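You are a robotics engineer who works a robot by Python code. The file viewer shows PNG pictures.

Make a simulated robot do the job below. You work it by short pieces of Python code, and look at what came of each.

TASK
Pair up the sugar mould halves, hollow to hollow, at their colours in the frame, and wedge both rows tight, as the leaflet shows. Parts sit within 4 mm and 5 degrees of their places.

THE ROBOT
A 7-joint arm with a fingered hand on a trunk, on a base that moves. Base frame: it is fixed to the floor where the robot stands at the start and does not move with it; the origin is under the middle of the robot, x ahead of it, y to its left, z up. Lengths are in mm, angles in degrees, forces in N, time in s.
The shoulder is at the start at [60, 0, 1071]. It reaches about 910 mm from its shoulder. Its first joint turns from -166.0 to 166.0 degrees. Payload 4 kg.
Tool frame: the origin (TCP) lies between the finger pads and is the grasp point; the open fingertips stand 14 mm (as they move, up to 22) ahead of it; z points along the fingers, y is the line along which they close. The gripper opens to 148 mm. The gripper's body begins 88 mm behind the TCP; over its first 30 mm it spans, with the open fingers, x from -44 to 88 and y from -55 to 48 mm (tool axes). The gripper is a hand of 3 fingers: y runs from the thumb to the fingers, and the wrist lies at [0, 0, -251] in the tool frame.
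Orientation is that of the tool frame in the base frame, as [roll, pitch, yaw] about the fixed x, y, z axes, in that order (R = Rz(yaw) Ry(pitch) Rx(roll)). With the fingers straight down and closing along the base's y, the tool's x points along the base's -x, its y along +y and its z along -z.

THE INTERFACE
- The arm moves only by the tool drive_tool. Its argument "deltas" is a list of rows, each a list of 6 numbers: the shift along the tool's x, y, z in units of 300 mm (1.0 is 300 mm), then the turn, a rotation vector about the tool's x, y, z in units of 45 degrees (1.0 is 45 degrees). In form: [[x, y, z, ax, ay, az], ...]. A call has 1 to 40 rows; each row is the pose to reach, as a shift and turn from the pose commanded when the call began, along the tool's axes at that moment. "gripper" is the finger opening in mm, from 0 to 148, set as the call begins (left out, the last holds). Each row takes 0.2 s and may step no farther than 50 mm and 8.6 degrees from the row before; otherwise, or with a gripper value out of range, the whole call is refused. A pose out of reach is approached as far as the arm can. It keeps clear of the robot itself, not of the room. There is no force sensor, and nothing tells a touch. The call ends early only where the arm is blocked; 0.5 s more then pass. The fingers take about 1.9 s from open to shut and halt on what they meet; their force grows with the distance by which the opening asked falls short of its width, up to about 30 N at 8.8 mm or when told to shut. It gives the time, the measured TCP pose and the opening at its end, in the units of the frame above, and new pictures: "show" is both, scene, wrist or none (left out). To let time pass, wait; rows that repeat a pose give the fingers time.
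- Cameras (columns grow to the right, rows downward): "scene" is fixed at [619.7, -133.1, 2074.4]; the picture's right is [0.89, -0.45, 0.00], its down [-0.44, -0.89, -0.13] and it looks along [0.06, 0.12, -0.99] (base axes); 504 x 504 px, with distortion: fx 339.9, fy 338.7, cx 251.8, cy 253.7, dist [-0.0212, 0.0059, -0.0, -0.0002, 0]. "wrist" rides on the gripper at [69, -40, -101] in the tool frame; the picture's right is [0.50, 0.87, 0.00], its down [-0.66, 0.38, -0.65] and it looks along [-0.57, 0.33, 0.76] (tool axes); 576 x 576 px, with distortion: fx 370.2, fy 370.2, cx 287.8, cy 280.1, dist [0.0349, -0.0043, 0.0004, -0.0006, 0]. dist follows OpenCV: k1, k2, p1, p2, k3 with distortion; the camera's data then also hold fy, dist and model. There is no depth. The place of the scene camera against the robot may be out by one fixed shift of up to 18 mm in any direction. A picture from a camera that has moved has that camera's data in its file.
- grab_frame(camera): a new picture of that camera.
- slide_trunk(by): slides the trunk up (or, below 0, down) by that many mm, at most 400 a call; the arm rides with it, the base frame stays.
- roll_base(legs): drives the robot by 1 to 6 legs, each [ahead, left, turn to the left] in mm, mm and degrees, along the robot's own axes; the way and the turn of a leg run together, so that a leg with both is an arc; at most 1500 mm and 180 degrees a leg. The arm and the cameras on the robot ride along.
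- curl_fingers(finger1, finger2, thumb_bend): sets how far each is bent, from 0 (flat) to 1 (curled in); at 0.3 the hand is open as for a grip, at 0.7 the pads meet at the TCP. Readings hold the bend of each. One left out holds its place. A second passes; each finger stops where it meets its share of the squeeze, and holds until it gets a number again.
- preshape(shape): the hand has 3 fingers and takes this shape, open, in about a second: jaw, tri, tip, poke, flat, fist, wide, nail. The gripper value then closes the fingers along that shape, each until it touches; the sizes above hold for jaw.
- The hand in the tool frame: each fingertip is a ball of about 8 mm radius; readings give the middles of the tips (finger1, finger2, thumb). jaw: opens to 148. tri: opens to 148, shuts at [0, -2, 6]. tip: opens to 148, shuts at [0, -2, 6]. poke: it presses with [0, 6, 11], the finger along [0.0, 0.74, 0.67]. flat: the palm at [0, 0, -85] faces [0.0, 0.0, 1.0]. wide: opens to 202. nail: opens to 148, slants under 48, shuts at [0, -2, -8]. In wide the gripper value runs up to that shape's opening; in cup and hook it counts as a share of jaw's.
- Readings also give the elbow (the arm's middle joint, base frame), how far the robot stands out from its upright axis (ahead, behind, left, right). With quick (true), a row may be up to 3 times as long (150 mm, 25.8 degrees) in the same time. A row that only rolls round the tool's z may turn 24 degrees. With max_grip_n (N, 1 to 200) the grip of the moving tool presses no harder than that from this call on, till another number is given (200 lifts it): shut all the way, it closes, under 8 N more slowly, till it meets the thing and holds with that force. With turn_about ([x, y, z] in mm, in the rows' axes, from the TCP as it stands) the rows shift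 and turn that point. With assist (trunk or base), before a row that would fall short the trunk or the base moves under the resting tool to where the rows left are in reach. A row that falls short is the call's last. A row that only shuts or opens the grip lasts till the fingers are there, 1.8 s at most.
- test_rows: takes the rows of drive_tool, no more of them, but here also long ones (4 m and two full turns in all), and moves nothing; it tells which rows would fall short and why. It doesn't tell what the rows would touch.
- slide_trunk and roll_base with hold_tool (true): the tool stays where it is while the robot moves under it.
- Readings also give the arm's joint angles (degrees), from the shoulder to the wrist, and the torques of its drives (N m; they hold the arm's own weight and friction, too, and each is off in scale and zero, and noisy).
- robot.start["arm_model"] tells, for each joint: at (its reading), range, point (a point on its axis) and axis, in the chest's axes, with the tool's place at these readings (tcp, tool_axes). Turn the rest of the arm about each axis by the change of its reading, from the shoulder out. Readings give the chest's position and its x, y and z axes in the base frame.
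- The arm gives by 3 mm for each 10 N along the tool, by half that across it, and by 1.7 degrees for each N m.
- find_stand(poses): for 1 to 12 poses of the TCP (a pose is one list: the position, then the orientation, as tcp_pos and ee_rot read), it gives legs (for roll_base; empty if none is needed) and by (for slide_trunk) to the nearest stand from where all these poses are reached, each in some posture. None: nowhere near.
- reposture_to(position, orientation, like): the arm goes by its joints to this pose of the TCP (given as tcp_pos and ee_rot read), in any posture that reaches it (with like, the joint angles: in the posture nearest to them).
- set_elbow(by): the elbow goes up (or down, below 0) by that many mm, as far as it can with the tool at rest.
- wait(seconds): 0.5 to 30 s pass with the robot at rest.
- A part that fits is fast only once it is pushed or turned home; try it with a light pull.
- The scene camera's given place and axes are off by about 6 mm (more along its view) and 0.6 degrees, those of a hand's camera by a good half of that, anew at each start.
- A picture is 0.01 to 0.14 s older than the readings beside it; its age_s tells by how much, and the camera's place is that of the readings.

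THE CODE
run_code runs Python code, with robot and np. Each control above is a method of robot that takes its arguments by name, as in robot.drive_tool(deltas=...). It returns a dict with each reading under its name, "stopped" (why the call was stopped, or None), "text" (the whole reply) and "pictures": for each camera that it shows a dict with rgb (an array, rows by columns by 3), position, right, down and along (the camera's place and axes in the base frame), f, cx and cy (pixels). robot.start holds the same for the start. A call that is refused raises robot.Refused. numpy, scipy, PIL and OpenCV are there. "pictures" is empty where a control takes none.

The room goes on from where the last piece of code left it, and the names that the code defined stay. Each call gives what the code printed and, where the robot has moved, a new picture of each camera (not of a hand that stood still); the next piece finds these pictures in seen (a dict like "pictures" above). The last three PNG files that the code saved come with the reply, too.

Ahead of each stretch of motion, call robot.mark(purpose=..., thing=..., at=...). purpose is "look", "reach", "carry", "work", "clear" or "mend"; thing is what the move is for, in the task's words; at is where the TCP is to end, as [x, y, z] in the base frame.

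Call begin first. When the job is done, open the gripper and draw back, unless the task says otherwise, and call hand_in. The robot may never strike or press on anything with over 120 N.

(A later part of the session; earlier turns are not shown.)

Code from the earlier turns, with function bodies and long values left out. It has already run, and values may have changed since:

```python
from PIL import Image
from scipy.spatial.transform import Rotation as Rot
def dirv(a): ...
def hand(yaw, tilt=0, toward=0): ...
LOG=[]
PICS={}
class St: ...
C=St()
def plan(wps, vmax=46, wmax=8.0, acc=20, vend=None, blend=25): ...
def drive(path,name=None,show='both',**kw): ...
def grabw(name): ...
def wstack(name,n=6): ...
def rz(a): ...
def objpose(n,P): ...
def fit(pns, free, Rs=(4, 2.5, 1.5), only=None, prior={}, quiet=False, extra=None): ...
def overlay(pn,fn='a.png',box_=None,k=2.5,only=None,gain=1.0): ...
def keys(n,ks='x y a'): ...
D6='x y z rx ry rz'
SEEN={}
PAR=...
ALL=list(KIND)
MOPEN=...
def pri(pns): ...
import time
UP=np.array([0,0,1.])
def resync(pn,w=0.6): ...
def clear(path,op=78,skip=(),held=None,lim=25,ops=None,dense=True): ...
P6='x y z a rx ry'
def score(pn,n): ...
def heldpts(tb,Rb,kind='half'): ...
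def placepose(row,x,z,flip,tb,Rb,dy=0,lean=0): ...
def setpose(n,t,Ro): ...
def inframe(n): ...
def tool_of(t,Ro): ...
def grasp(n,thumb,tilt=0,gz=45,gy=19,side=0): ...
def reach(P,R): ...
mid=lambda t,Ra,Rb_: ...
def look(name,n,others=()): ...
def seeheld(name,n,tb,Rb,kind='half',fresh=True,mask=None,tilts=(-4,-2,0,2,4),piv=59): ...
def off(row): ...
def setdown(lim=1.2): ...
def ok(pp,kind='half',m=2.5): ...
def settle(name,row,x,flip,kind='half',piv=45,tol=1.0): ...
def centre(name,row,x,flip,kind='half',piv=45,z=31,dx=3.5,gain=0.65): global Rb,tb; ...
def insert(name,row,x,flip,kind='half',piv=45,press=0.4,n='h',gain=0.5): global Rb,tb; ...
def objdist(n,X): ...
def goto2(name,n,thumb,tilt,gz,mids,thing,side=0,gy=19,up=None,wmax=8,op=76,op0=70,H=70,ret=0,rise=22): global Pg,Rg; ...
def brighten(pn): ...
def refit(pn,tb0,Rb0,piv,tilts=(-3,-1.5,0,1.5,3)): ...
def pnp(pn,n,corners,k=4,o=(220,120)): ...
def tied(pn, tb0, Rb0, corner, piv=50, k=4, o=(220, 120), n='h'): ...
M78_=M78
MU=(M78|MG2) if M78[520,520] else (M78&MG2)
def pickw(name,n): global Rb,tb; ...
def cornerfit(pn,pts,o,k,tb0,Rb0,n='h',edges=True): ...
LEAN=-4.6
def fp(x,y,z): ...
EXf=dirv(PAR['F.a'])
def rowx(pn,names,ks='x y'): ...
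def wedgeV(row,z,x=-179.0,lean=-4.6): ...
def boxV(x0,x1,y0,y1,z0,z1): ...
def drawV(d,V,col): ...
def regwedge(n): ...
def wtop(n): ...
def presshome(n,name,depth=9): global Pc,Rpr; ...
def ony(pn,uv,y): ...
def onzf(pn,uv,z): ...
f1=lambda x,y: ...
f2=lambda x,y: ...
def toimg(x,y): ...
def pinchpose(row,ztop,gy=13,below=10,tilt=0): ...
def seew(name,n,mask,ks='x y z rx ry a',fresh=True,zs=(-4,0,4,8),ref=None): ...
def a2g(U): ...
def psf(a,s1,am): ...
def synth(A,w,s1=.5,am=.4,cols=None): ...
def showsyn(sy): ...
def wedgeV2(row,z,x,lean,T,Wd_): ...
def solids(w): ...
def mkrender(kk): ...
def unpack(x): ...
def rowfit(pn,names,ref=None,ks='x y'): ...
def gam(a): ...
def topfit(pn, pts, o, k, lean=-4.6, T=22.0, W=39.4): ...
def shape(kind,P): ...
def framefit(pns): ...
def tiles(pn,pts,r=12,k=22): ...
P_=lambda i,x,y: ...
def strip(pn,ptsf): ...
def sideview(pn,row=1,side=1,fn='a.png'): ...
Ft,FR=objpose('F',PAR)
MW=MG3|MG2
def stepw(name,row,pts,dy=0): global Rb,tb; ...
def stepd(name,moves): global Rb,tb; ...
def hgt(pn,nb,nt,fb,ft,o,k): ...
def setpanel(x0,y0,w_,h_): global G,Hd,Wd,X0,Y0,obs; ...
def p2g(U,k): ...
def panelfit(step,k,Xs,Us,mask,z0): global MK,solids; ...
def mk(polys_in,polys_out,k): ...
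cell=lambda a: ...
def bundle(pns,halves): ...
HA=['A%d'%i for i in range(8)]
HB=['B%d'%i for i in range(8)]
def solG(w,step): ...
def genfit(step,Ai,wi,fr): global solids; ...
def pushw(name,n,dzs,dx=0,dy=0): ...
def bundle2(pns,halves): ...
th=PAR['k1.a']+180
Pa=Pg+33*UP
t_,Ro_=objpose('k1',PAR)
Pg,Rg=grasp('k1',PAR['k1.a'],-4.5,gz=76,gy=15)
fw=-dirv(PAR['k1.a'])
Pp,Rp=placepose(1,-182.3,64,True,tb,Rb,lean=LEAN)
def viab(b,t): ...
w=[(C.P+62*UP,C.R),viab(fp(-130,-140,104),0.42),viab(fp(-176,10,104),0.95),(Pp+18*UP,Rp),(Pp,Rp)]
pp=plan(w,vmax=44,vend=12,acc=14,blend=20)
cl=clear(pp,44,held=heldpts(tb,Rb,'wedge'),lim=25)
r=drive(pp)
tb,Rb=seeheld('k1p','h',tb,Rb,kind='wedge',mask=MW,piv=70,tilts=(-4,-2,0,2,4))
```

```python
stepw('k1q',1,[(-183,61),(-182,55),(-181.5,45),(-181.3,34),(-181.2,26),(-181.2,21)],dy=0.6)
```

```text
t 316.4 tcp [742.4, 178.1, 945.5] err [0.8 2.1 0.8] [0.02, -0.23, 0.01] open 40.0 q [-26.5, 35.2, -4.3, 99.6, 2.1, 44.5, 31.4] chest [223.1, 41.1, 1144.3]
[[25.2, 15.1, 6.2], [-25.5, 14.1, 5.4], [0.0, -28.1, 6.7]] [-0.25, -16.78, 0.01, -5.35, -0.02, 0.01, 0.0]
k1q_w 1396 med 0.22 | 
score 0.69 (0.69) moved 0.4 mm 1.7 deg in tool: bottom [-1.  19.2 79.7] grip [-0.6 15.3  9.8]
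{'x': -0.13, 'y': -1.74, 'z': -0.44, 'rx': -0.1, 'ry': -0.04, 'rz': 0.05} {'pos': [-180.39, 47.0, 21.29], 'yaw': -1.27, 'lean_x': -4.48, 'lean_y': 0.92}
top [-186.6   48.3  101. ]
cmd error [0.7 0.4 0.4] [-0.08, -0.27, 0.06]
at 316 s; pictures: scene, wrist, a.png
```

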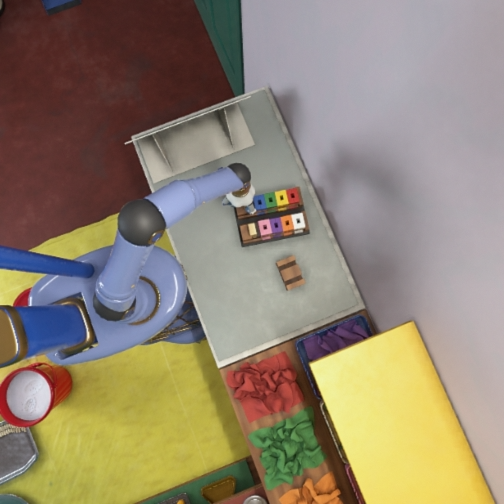

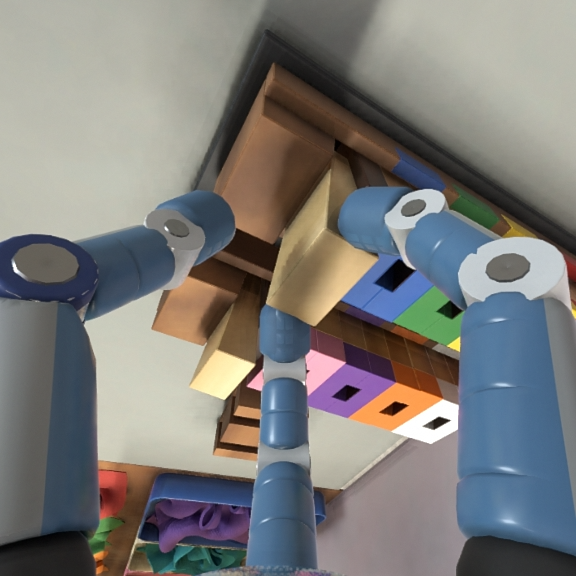

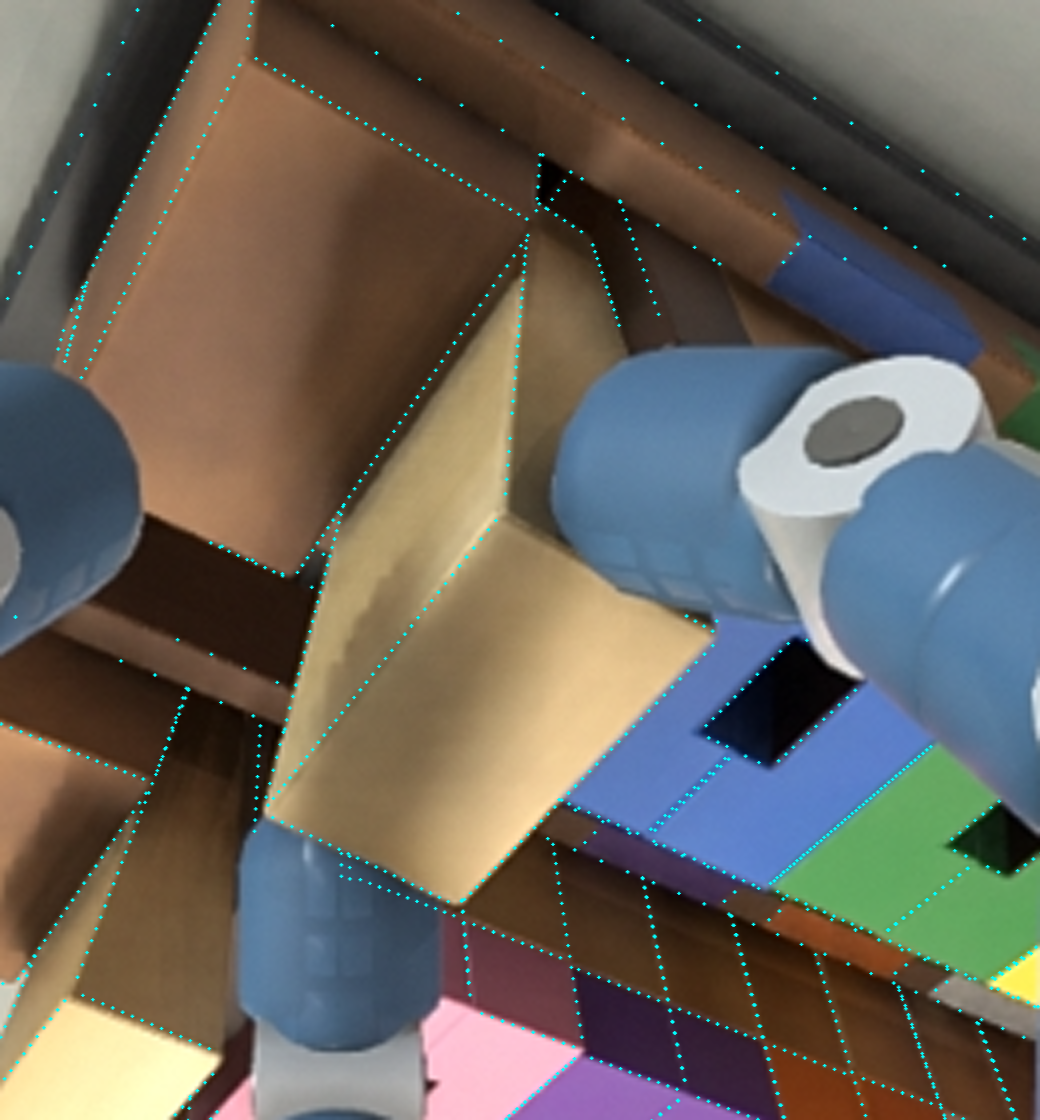

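```python
robot.mark(purpose='work',thing='wedge',at=(C.P-18*UP).round().tolist())
stepd('k1r',[(0,-0.2,-2.5),(0,-0.4,-5),(0,-0.5,-7.5),(0,-0.5,-10),(0,-0.5,-12)])
```

```text
t 317.9 tcp [742.8, 174.1, 934.8] err [ 0.7 -1.8  1.7] [0.1, 0.04, -0.05] open 39.7 q [-26.2, 36.3, -4.3, 100.2, 2.2, 42.8, 31.1] chest [223.1, 41.0, 1144.3]
[[25.0, 14.3, 6.2], [-25.5, 14.1, 5.4], [0.0, -28.1, 6.7]] [0.19, -16.1, 0.15, -5.46, 0.07, 0.06, -0.02]
k1r_w 1354 med 0.22 | 
score 0.66 (0.66) moved 0.6 mm 1.1 deg in tool: bottom [-1.  20.  79.4] grip [-0.9 14.8  9.6]
{'x': -0.73, 'y': -0.19, 'z': -0.9, 'rx': -0.11, 'ry': -0.05, 'rz': 0.07} {'pos': [-179.11, 44.61, 10.39], 'yaw': -0.99, 'lean_x': -5.5, 'lean_y': 0.61}
top [-186.8   45.5   90. ]
cmd error [-0.1 -2.   0.8] [-0.01, -0.01, 0.02]
at 318 s; pictures: scene, wrist, a.png
```

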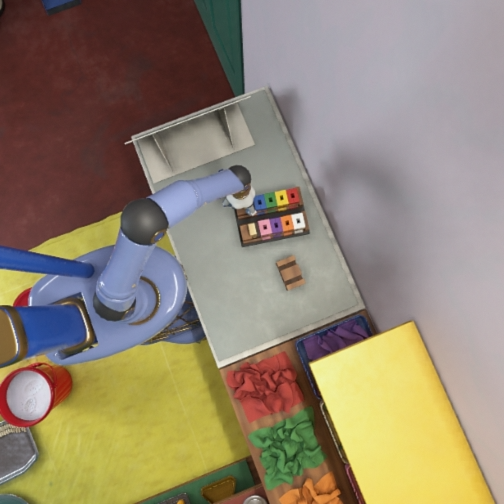

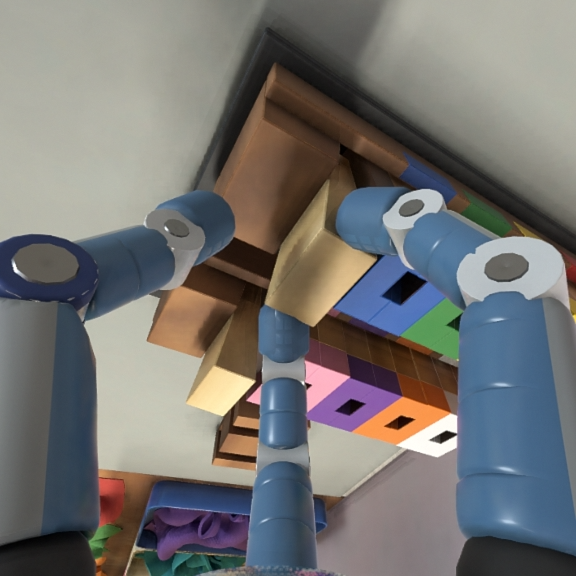

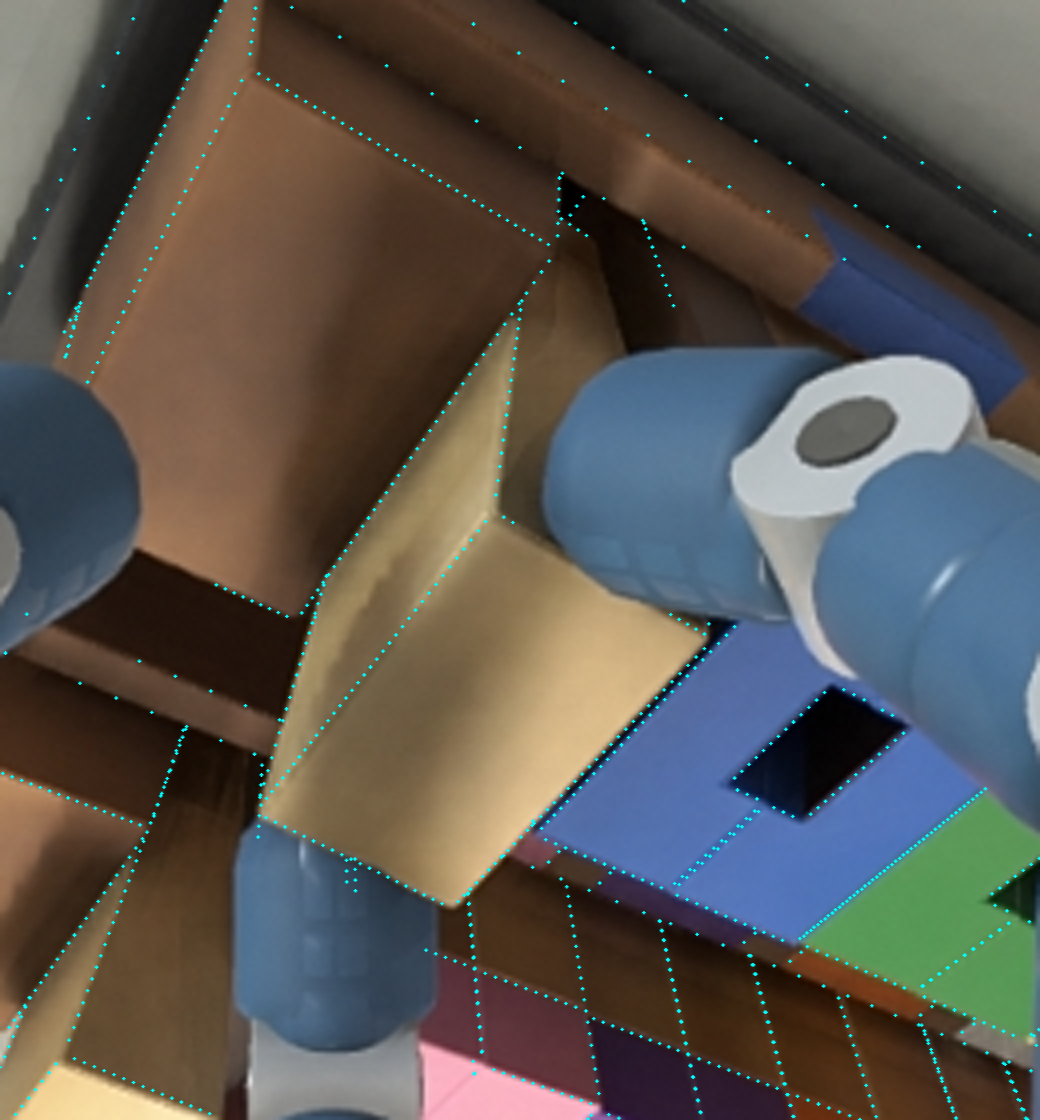

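```python
stepd('k1s',[(0.2,0.6,-0.8),(0.3,1.1,-1.8)])
```

```text
t 318.7 tcp [743.3, 175.2, 934.4] err [0.6 0.3 2.3] [-0.01, -0.02, -0.07] open 40.3 q [-26.3, 36.6, -4.3, 100.0, 2.2, 42.6, 31.3] chest [223.1, 41.0, 1144.3]
[[25.0, 14.3, 6.2], [-25.5, 14.1, 5.4], [0.0, -28.1, 6.7]] [-0.15, -15.78, 0.4, -4.86, 0.2, 0.37, -0.06]
k1s_w 1371 med 0.22 | 
score 0.65 (0.65) moved 0.3 mm 0.4 deg in tool: bottom [-1.  19.8 79.3] grip [-1.1 15.1  9.5]
{'x': -0.65, 'y': -0.05, 'z': -2.71, 'rx': -0.0, 'ry': -0.03, 'rz': 0.06} {'pos': [-178.96, 45.95, 8.34], 'yaw': -0.91, 'lean_x': -5.22, 'lean_y': 0.49}
top [-186.2   46.6   88. ]
cmd error [-0.   0.3 -0.4] [-0.02, -0.05, -0.01]
at 319 s; pictures: scene, wrist, a.png
```

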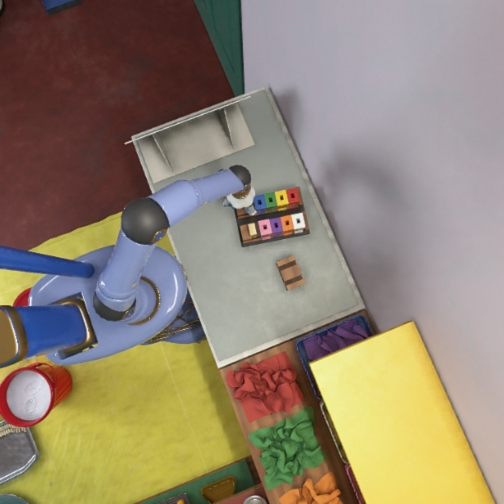

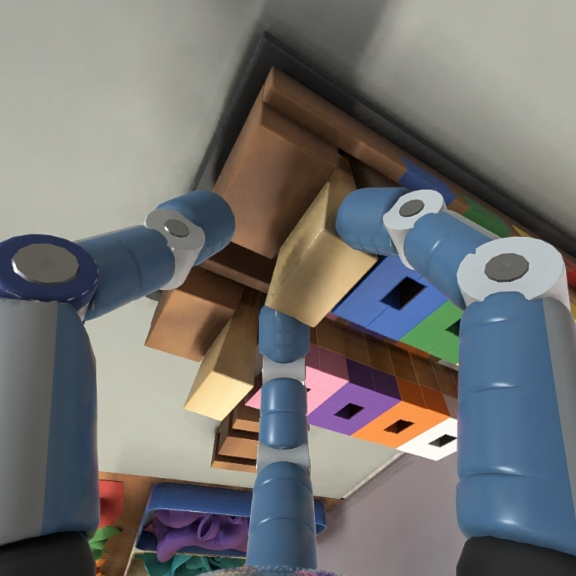

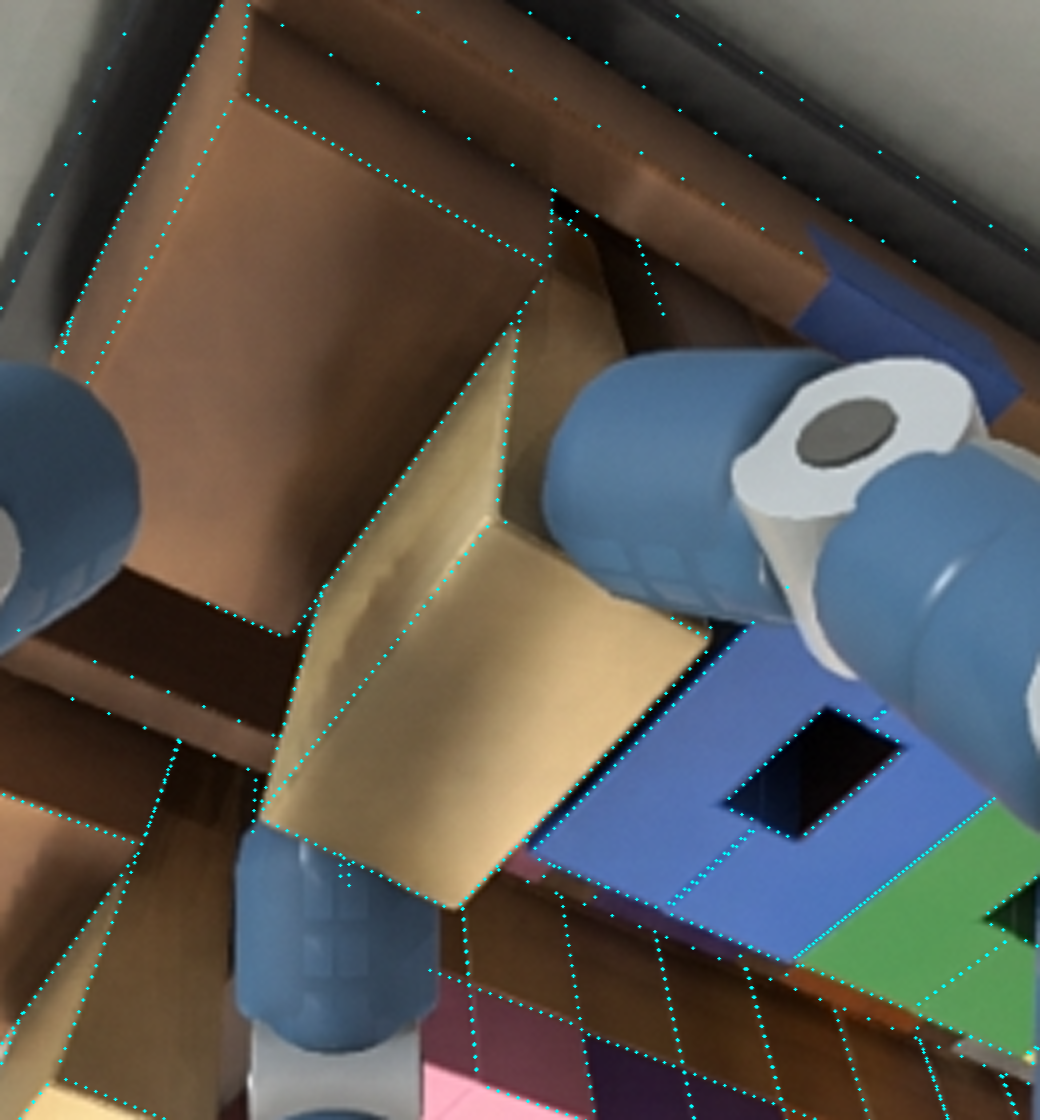

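```python
regwedge('WA')
pushw('k1t','WA',[-1.5,-3.0,-4.5,-6.0],dx=0.2,dy=0.3)
```

```text
t 319.7 tcp [743.5, 175.1, 928.1] err [ 0.6 -0.3  2.4] [0.0, 0.03, -0.06] open 40.1 q [-26.2, 37.3, -4.2, 100.0, 2.2, 42.0, 31.1] chest [223.0, 40.9, 1144.3]
[[25.0, 14.3, 6.2], [-25.5, 14.1, 5.4], [0.0, -28.1, 6.7]] [-0.56, -15.01, 0.48, -3.69, 0.16, 0.26, 0.01]
WA 0.62 {'pos': [-178.75, 45.73, 3.6], 'yaw': -0.84, 'lean_x': -4.57, 'lean_y': 0.41} top 83.34 seen tcp [743.5 174.4 926.7] cmd [742.9 175.4 925.7]
grip [-0.9 15.1  9.1] top [-185.1   46.3   83.3]
at 320 s; pictures: scene, wrist, a.png
```

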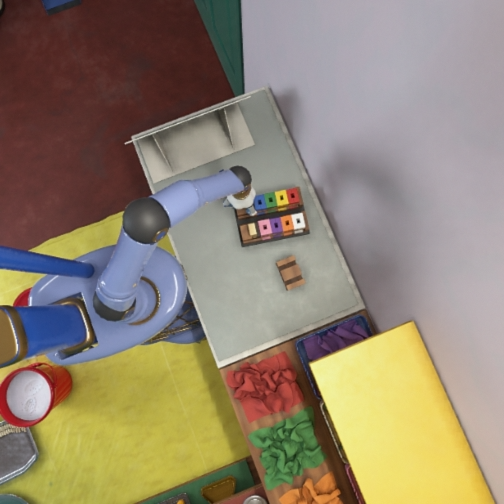

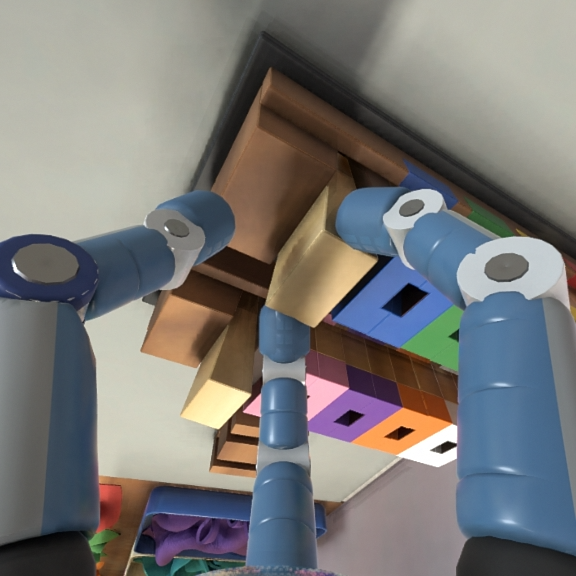

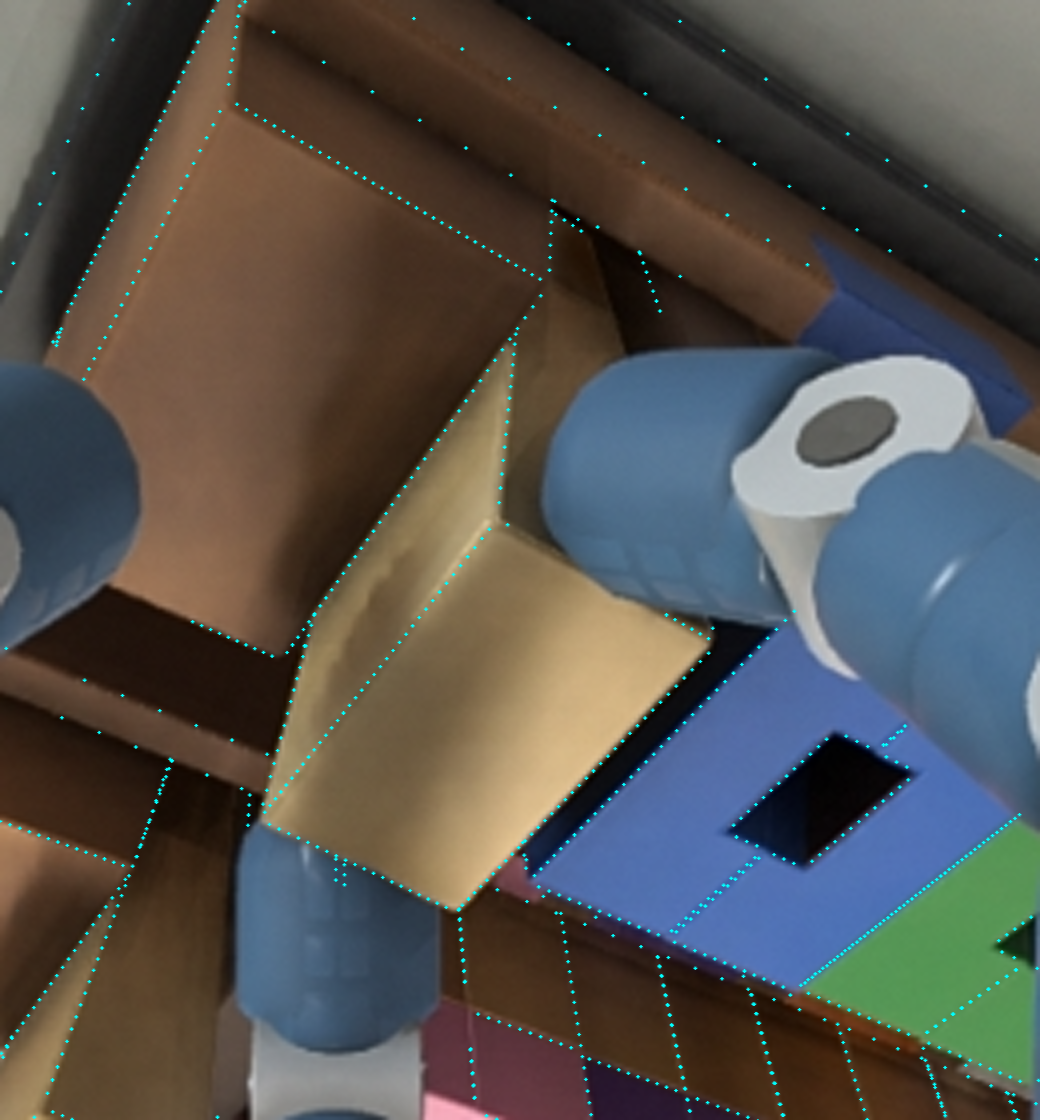

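```python
d_=np.array([-0.43,0.25,0.866]);d_/=np.linalg.norm(d_)
Rv=hand(60)@Rot.align_vectors([[0,0,1]],[d_])[0].as_matrix();print(Rv@d_)
Pv=fp(-90,0,290)-Rv@np.array([69,-40,-101]);print(Pv,reach(Pv,Rv))
P1,R0=C.P.copy(),C.R.copy()
head=[(P1-1.5*EXf,R0),(P1-3*EXf+1*UP,R0),(P1-3*EXf+8*UP,R0),(P1-3*EXf+28*UP,R0)]
C.P=head[-1][0];rest=plan([(C.P+35*UP,R0),(Pv,Rv)],acc=22,vend=16,blend=20);print(len(rest),max(reach(*x_) for x_ in rest),clear(rest,148,lim=40));C.P=P1
assert max(reach(*x_) for x_ in rest)<650
robot.mark(purpose='clear',thing='wedge',at=Pv.round().tolist())
r=drive(head,gripper=68);assert not r['stopped'];time.sleep(0.3)
seew('k1u','WA',MU,zs=(-1.5,0,1.5));print((FR.T@(wtop('WA')-Ft)).round(2))
overlay('k1u_w','a.png',k=4,box_=(200,60,460,340))
```

```text
[ 0.  0. -1.]
[ 836.4   80.6 1007.2] 566
7 566 {'B2': (39.5, 'f2', 6), 'B3': (38.9, 'f2', 6), 'B6': (36.5, 'f2', 0), 'B7': (30.9, 'f2', 0), 'WB': (18.8, 'f2', 0)}
t 321.0 tcp [741.6, 175.4, 954.8] err [ 1.6 -0.8  1.1] [0.1, 0.01, -0.06] open 65.6 q [-26.5, 34.0, -4.4, 100.1, 2.0, 45.2, 31.4] chest [223.2, 41.1, 1144.3]
WA 0.8 {'pos': [-178.81, 45.36, 2.93], 'yaw': -0.31, 'lean_x': -4.4, 'lean_y': 0.02} top 82.69 seen tcp [740.  175.4 953.5] cmd [740.  176.2 953.7]
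[-184.9   45.4   82.7]
at 321 s; pictures: scene, wrist, a.png
```

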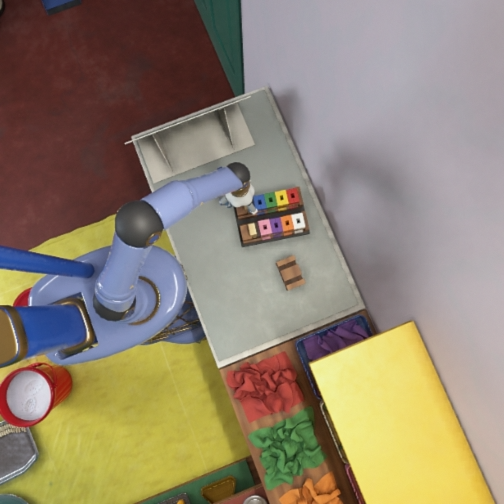

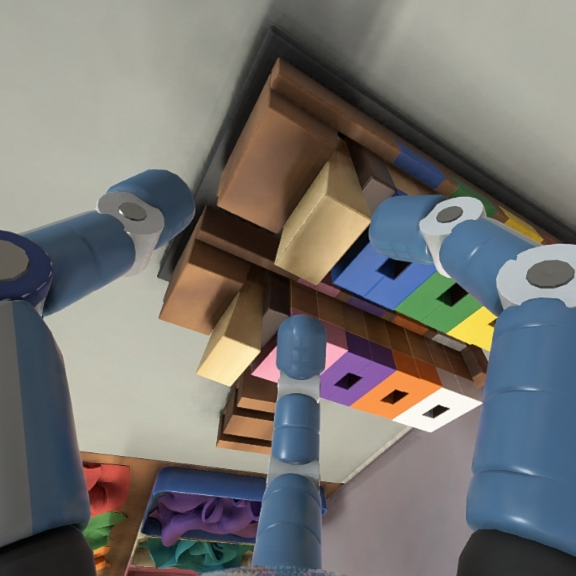

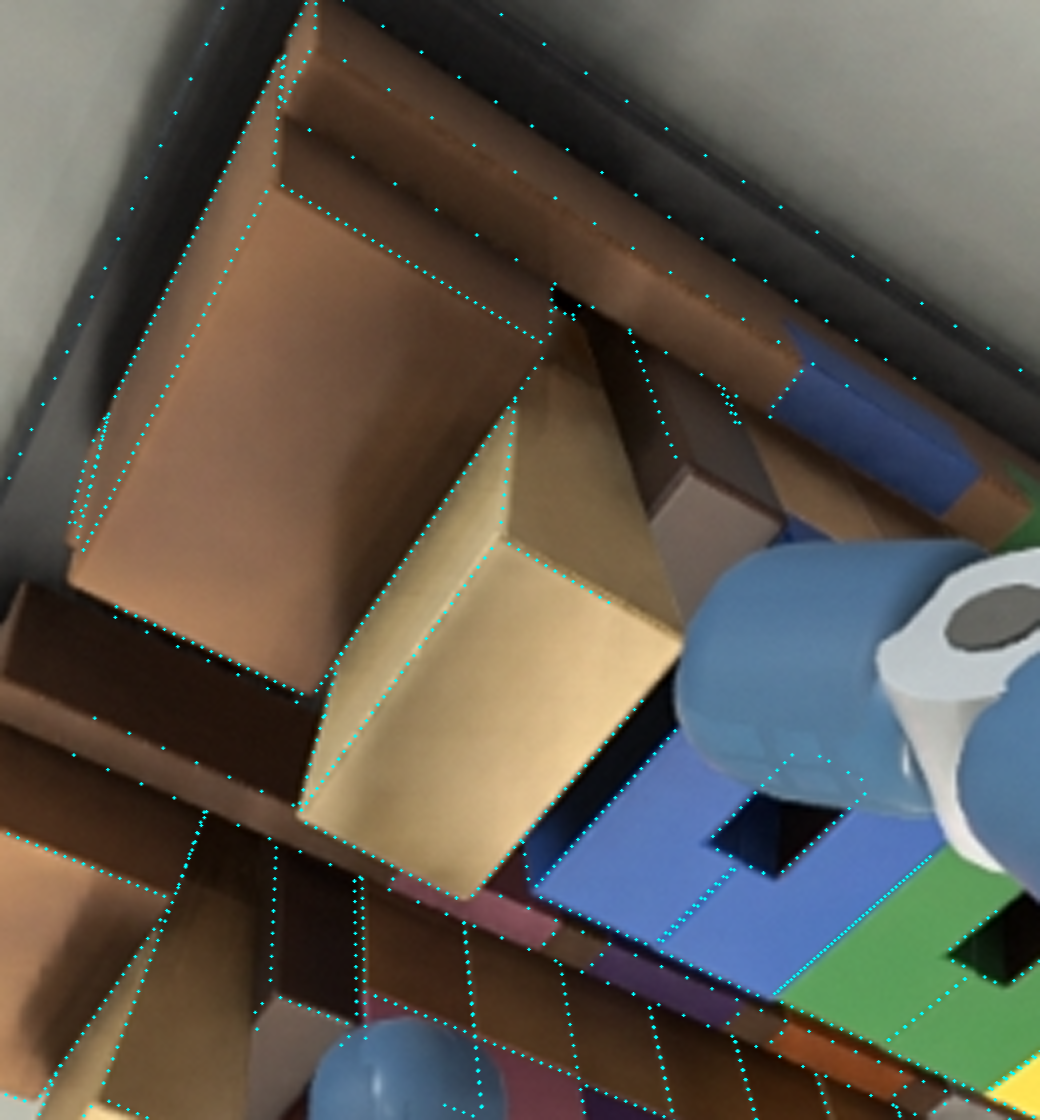

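```python
print(LOG[-1]['fingertips'])
r=drive(rest,'fin',gripper=148);assert not r['stopped'];time.sleep(1.0);print(r['fingertips'])
grabw('fin');wstack('fin_w',10)
Image.fromarray(PICS['fin_w']['rgb']).resize((1440,1440),Image.LANCZOS).save('a.png')
```

```text
[[30.0, 23.9, 4.8], [-30.3, 24.1, 4.4], [0.0, -41.9, 7.0]]
t 322.8 tcp [835.1, 79.2, 1006.7] err [-1.3 -1.4 -0.5] [0.18, 0.09, -0.05] open 146.8 q [4.9, 45.1, 3.3, 75.8, 29.9, 66.9, 8.3] chest [222.7, 40.3, 1145.6]
[[70.6, 40.8, 5.6], [-70.9, 41.5, 5.7], [0.4, -82.1, 6.3]]
at 323 s; pictures: scene, wrist, a.png
```

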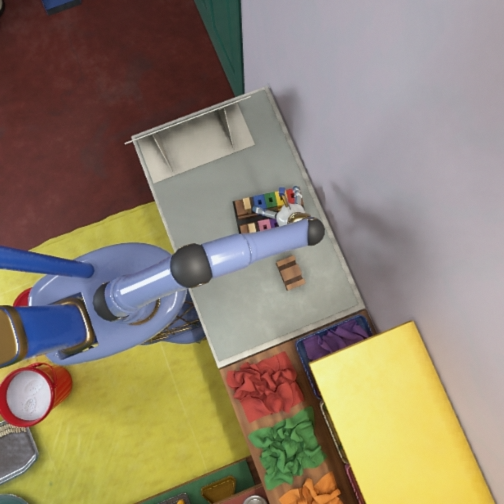

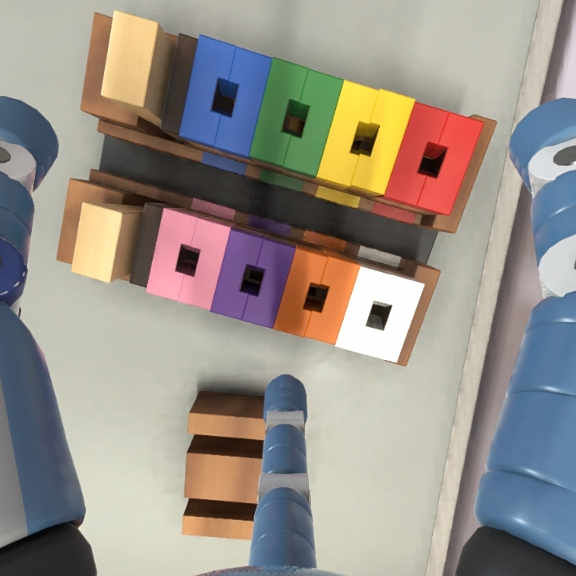

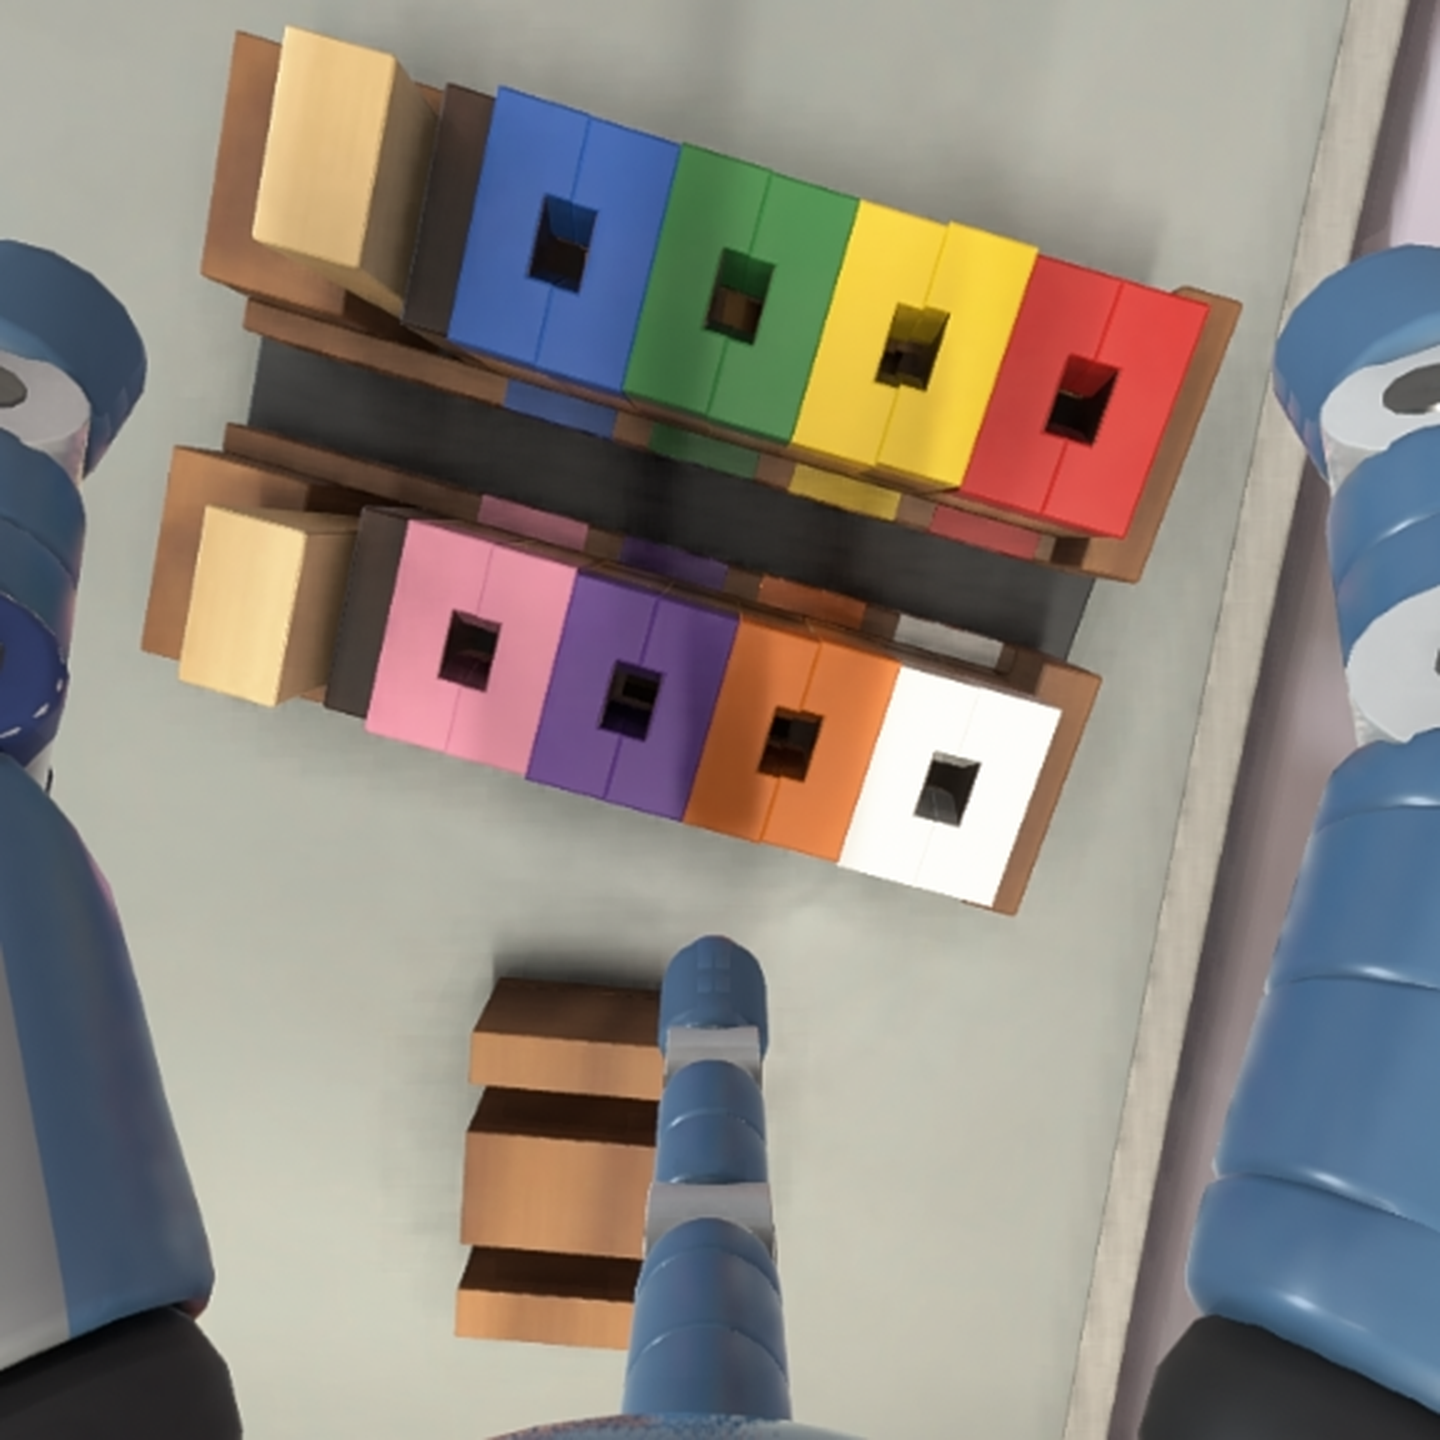

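```python
pn='fin_w';PICS[pn]['mask']=MOPEN;SEEN[pn]=list(ALL)
for k in D6.split(): PAR[pn+'.'+k]=0.
pr={k:(0,v[1]*2) for k,v in pri([pn]).items()}
fit([pn],keys(pn,D6),Rs=(8,4,2,1.5),prior=pr,only=ALL)
hk=sum([keys(n,'x y a') for n in HA+HB+['SA','SB']],[]);pr2={**pr,**{k:(PAR[k],1.5) for k in hk}}
fit([pn],keys(pn,D6)+hk,Rs=(4,3,2,1.5,1.5),prior=pr2,only=ALL)
for n in HA+HB+['SA','SB']: print(n,inframe(n)['pos'][:2],inframe(n)['yaw'],round(score(pn,n),2))
sv=dict(PAR)
fit([pn],['cP','cO','cL'],Rs=(2,1.5,1.5),only=['F']);print({k:round(PAR[k],3) for k in('cP','cO','cL')});PAR.update(sv)
for n,ps in(('WA',['fin_w','k1u_w']),('WB',['fin_w','k1u_w','k2ak_w','k1p_w','k1q_w'])):
    fit(ps,keys(n,P6),Rs=(3,2,1.5,1.5),only=[n]);print(n,inframe(n),'top',(FR.T@(wtop(n)-Ft)).round(2))
overlay(pn,k=3,box_=(40,0,520,380))
xs=np.arange(-205,20,0.125)
def band(y0,y1,z): return strip(pn,np.stack(np.broadcast_arrays(xs[None],np.arange(y0,y1,-0.125)[:,None],z),-1).astype(float))
bands=[band(38,22,70.0),band(18.5,13,28.2),band(-13,-18.5,28.2),band(-22,-38,70.0)]
I=Image.fromarray((255*np.clip(np.vstack(bands)/255*1.2,0,1)**.7).astype(np.uint8));I.save('b.png')
for b,nm,ts in zip(bands,['A top','A rail','B rail','B top'],[[0,-40,-80,-120,-160],[-5,-35,-45,-75,-85,-115,-125,-155]]*1+[[-5,-35,-45,-75,-85,-115,-125,-155],[0,-40,-80,-120,-160]]):
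    pf=(b.mean(0)/255)**2.2;lum=pf@[.3,.59,.11];out=[]
    for t in ts:
        i=int((t+205)*8);seg=pf[i-14:i+15];a0,a1=pf[i-20:i-13].mean(0),pf[i+14:i+21].mean(0);f=(seg-a0)@(a1-a0)/((a1-a0)@(a1-a0));out.append(round(float(xs[i+14]+.0625-f.sum()/8-t),2))
    print(nm,out)
```

```text
fin_w 2747 med 0.24 | 
fin_w 2819 med 0.14 | 
A0 [-10.12, 46.44] 0.18 0.67
A1 [-30.05, 46.46] -0.0 0.7
A2 [-49.98, 47.43] -0.05 0.85
A3 [-69.94, 46.41] 0.03 0.79
A4 [-89.84, 46.62] 0.05 0.79
A5 [-110.43, 46.97] -0.02 0.74
A6 [-130.36, 46.41] -0.05 0.8
A7 [-149.9, 46.69] -0.09 0.74
B0 [-10.0, -47.43] -0.0 0.67
B1 [-30.06, -47.6] 0.09 0.71
B2 [-49.95, -47.08] 0.36 0.66
B3 [-69.82, -47.7] 0.05 0.74
B4 [-89.73, -47.78] 0.02 0.67
B5 [-110.03, -47.61] 0.08 0.7
B6 [-129.86, -46.37] 0.0 0.7
B7 [-149.88, -46.15] -0.13 0.76
SA [-166.6, 47.1] -0.05 0.58
SB [-167.32, -47.09] 0.38 0.57
fin_w 628 med 0.22 | 
{'cP': np.float64(40.073), 'cO': np.float64(-0.261), 'cL': np.float64(30.015)}
fin_w 131 med 0.12 | k1u_w 136 med 0.24 | 
WA {'pos': [-180.08, 46.15, 4.83], 'yaw': 0.12, 'lean_x': -4.21, 'lean_y': 0.53} top [-186.    46.9   84.6]
fin_w 111 med 0.33 | k1u_w 99 med 0.23 | k2ak_w 125 med 0.30 | k1p_w 88 med 0.20 | k1q_w 108 med 0.23 | 
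WB {'pos': [-178.8, -46.75, 5.41], 'yaw': -0.75, 'lean_x': -5.08, 'lean_y': -0.2} top [-185.9  -47.    85.1]
A top [-0.42, -0.25, 0.23, -0.1, 0.33]
A rail [-0.32, 0.0, -0.44, -0.28, -0.09, -0.47, -0.52, -0.41]
B rail [-0.3, -0.24, -0.54, -0.55, -0.51, -0.22, -0.63, -0.48]
B top [-0.18, 0.06, 0.16, -0.06, 0.28]
at 323 s; pictures: a.png, b.png
```

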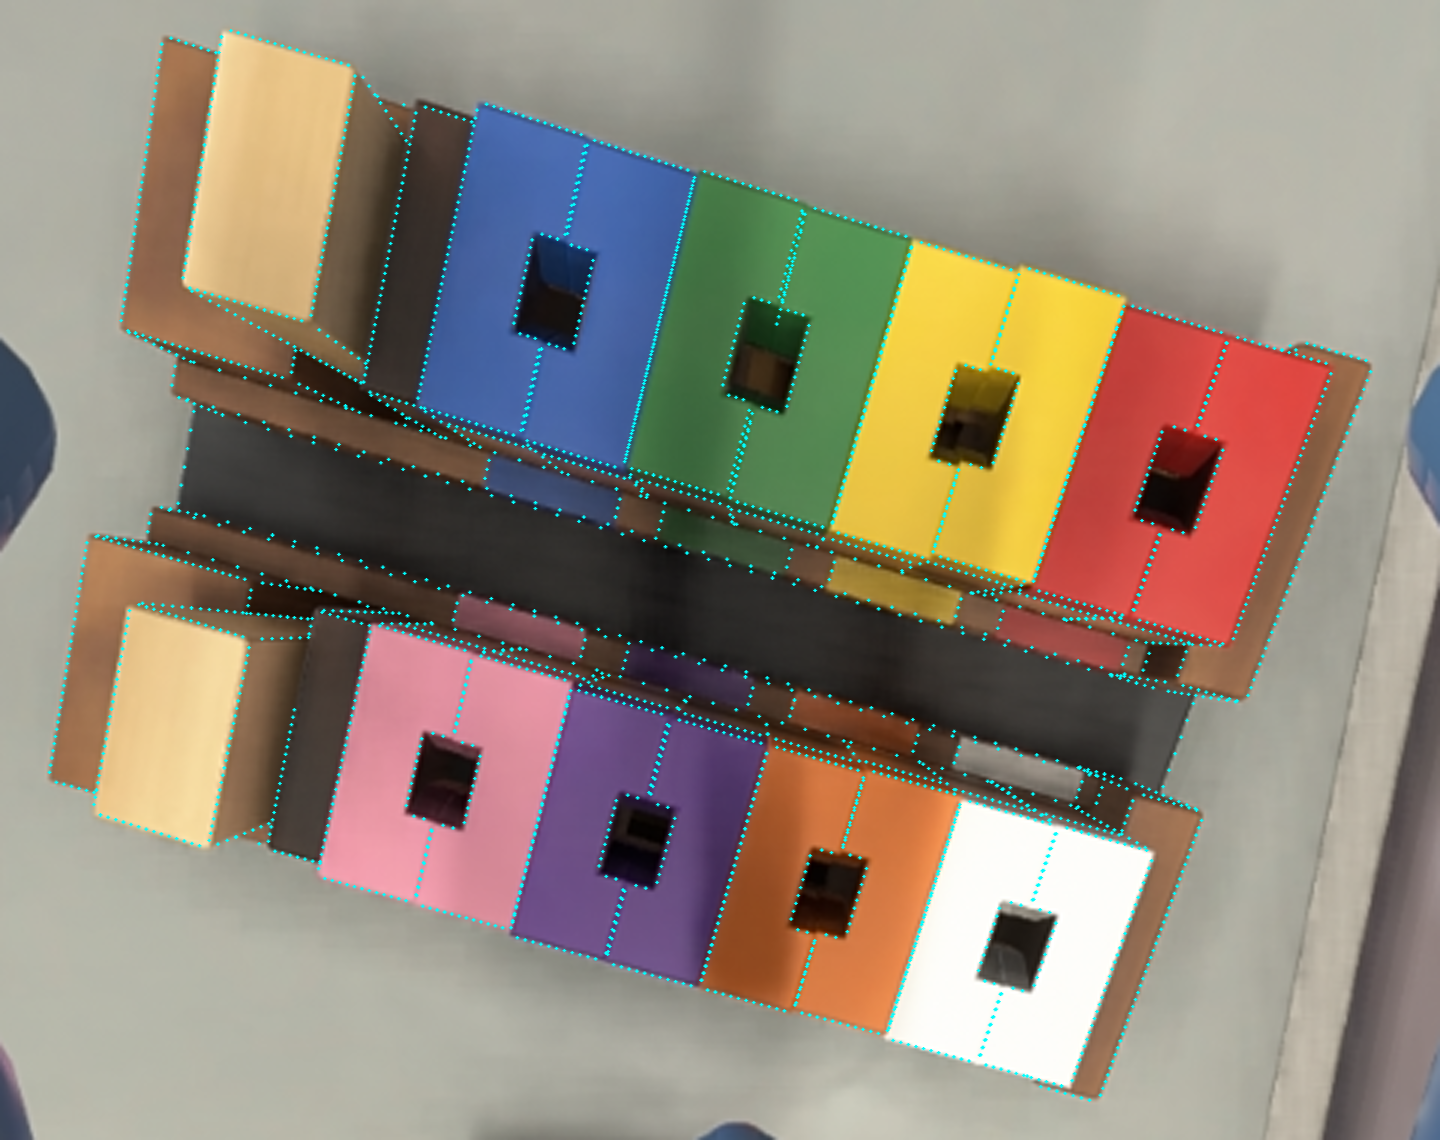

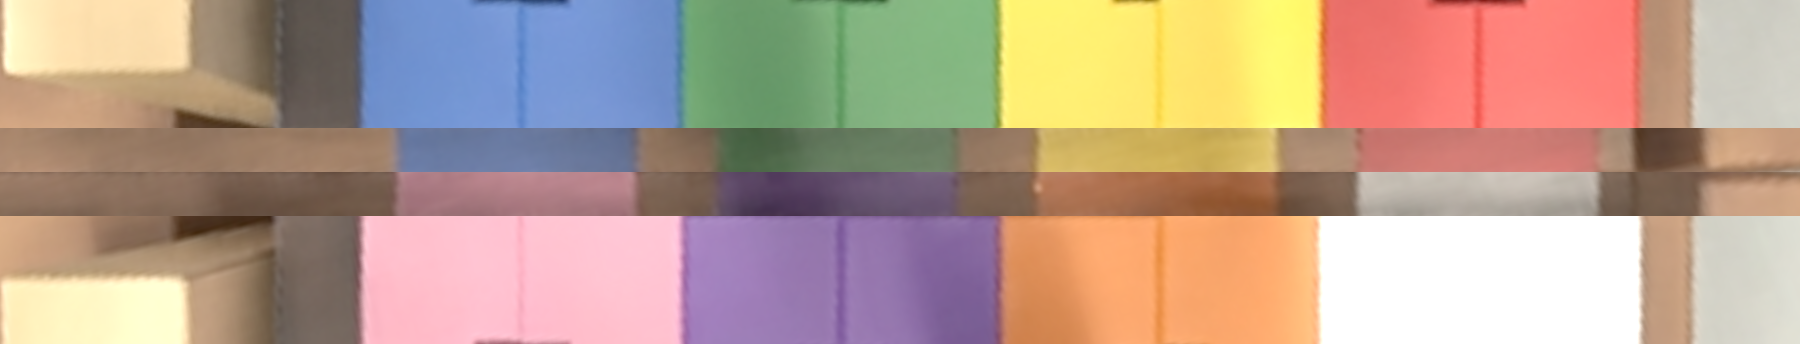

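```python
from PIL import Image
import os, glob
r1=robot.grab_frame(camera="scene"); r2=robot.grab_frame(camera="wrist")
a=r1["pictures"]["scene"]["rgb"]; b=r2["pictures"]["wrist"]["rgb"]
Image.fromarray(np.asarray(a).astype(np.uint8)).resize((1260,1260),Image.LANCZOS).save("last_scene.png")
Image.fromarray(np.asarray(b).astype(np.uint8)).resize((1152,1152),Image.LANCZOS).save("last_wrist.png")
print(r2["text"][:900])
print(os.getcwd())
print(sorted(os.listdir('.'))[:400])
```

```text
taken
/workdir/runs/start0
['.link', '.mark', '.new', '.shown', 'a.png', 'b.png', 'c.png', 'last_scene.png', 'last_wrist.png', 'now.json', 'pics', 'printed.txt']
at 323 s; pictures: last_scene.png, last_wrist.png
```

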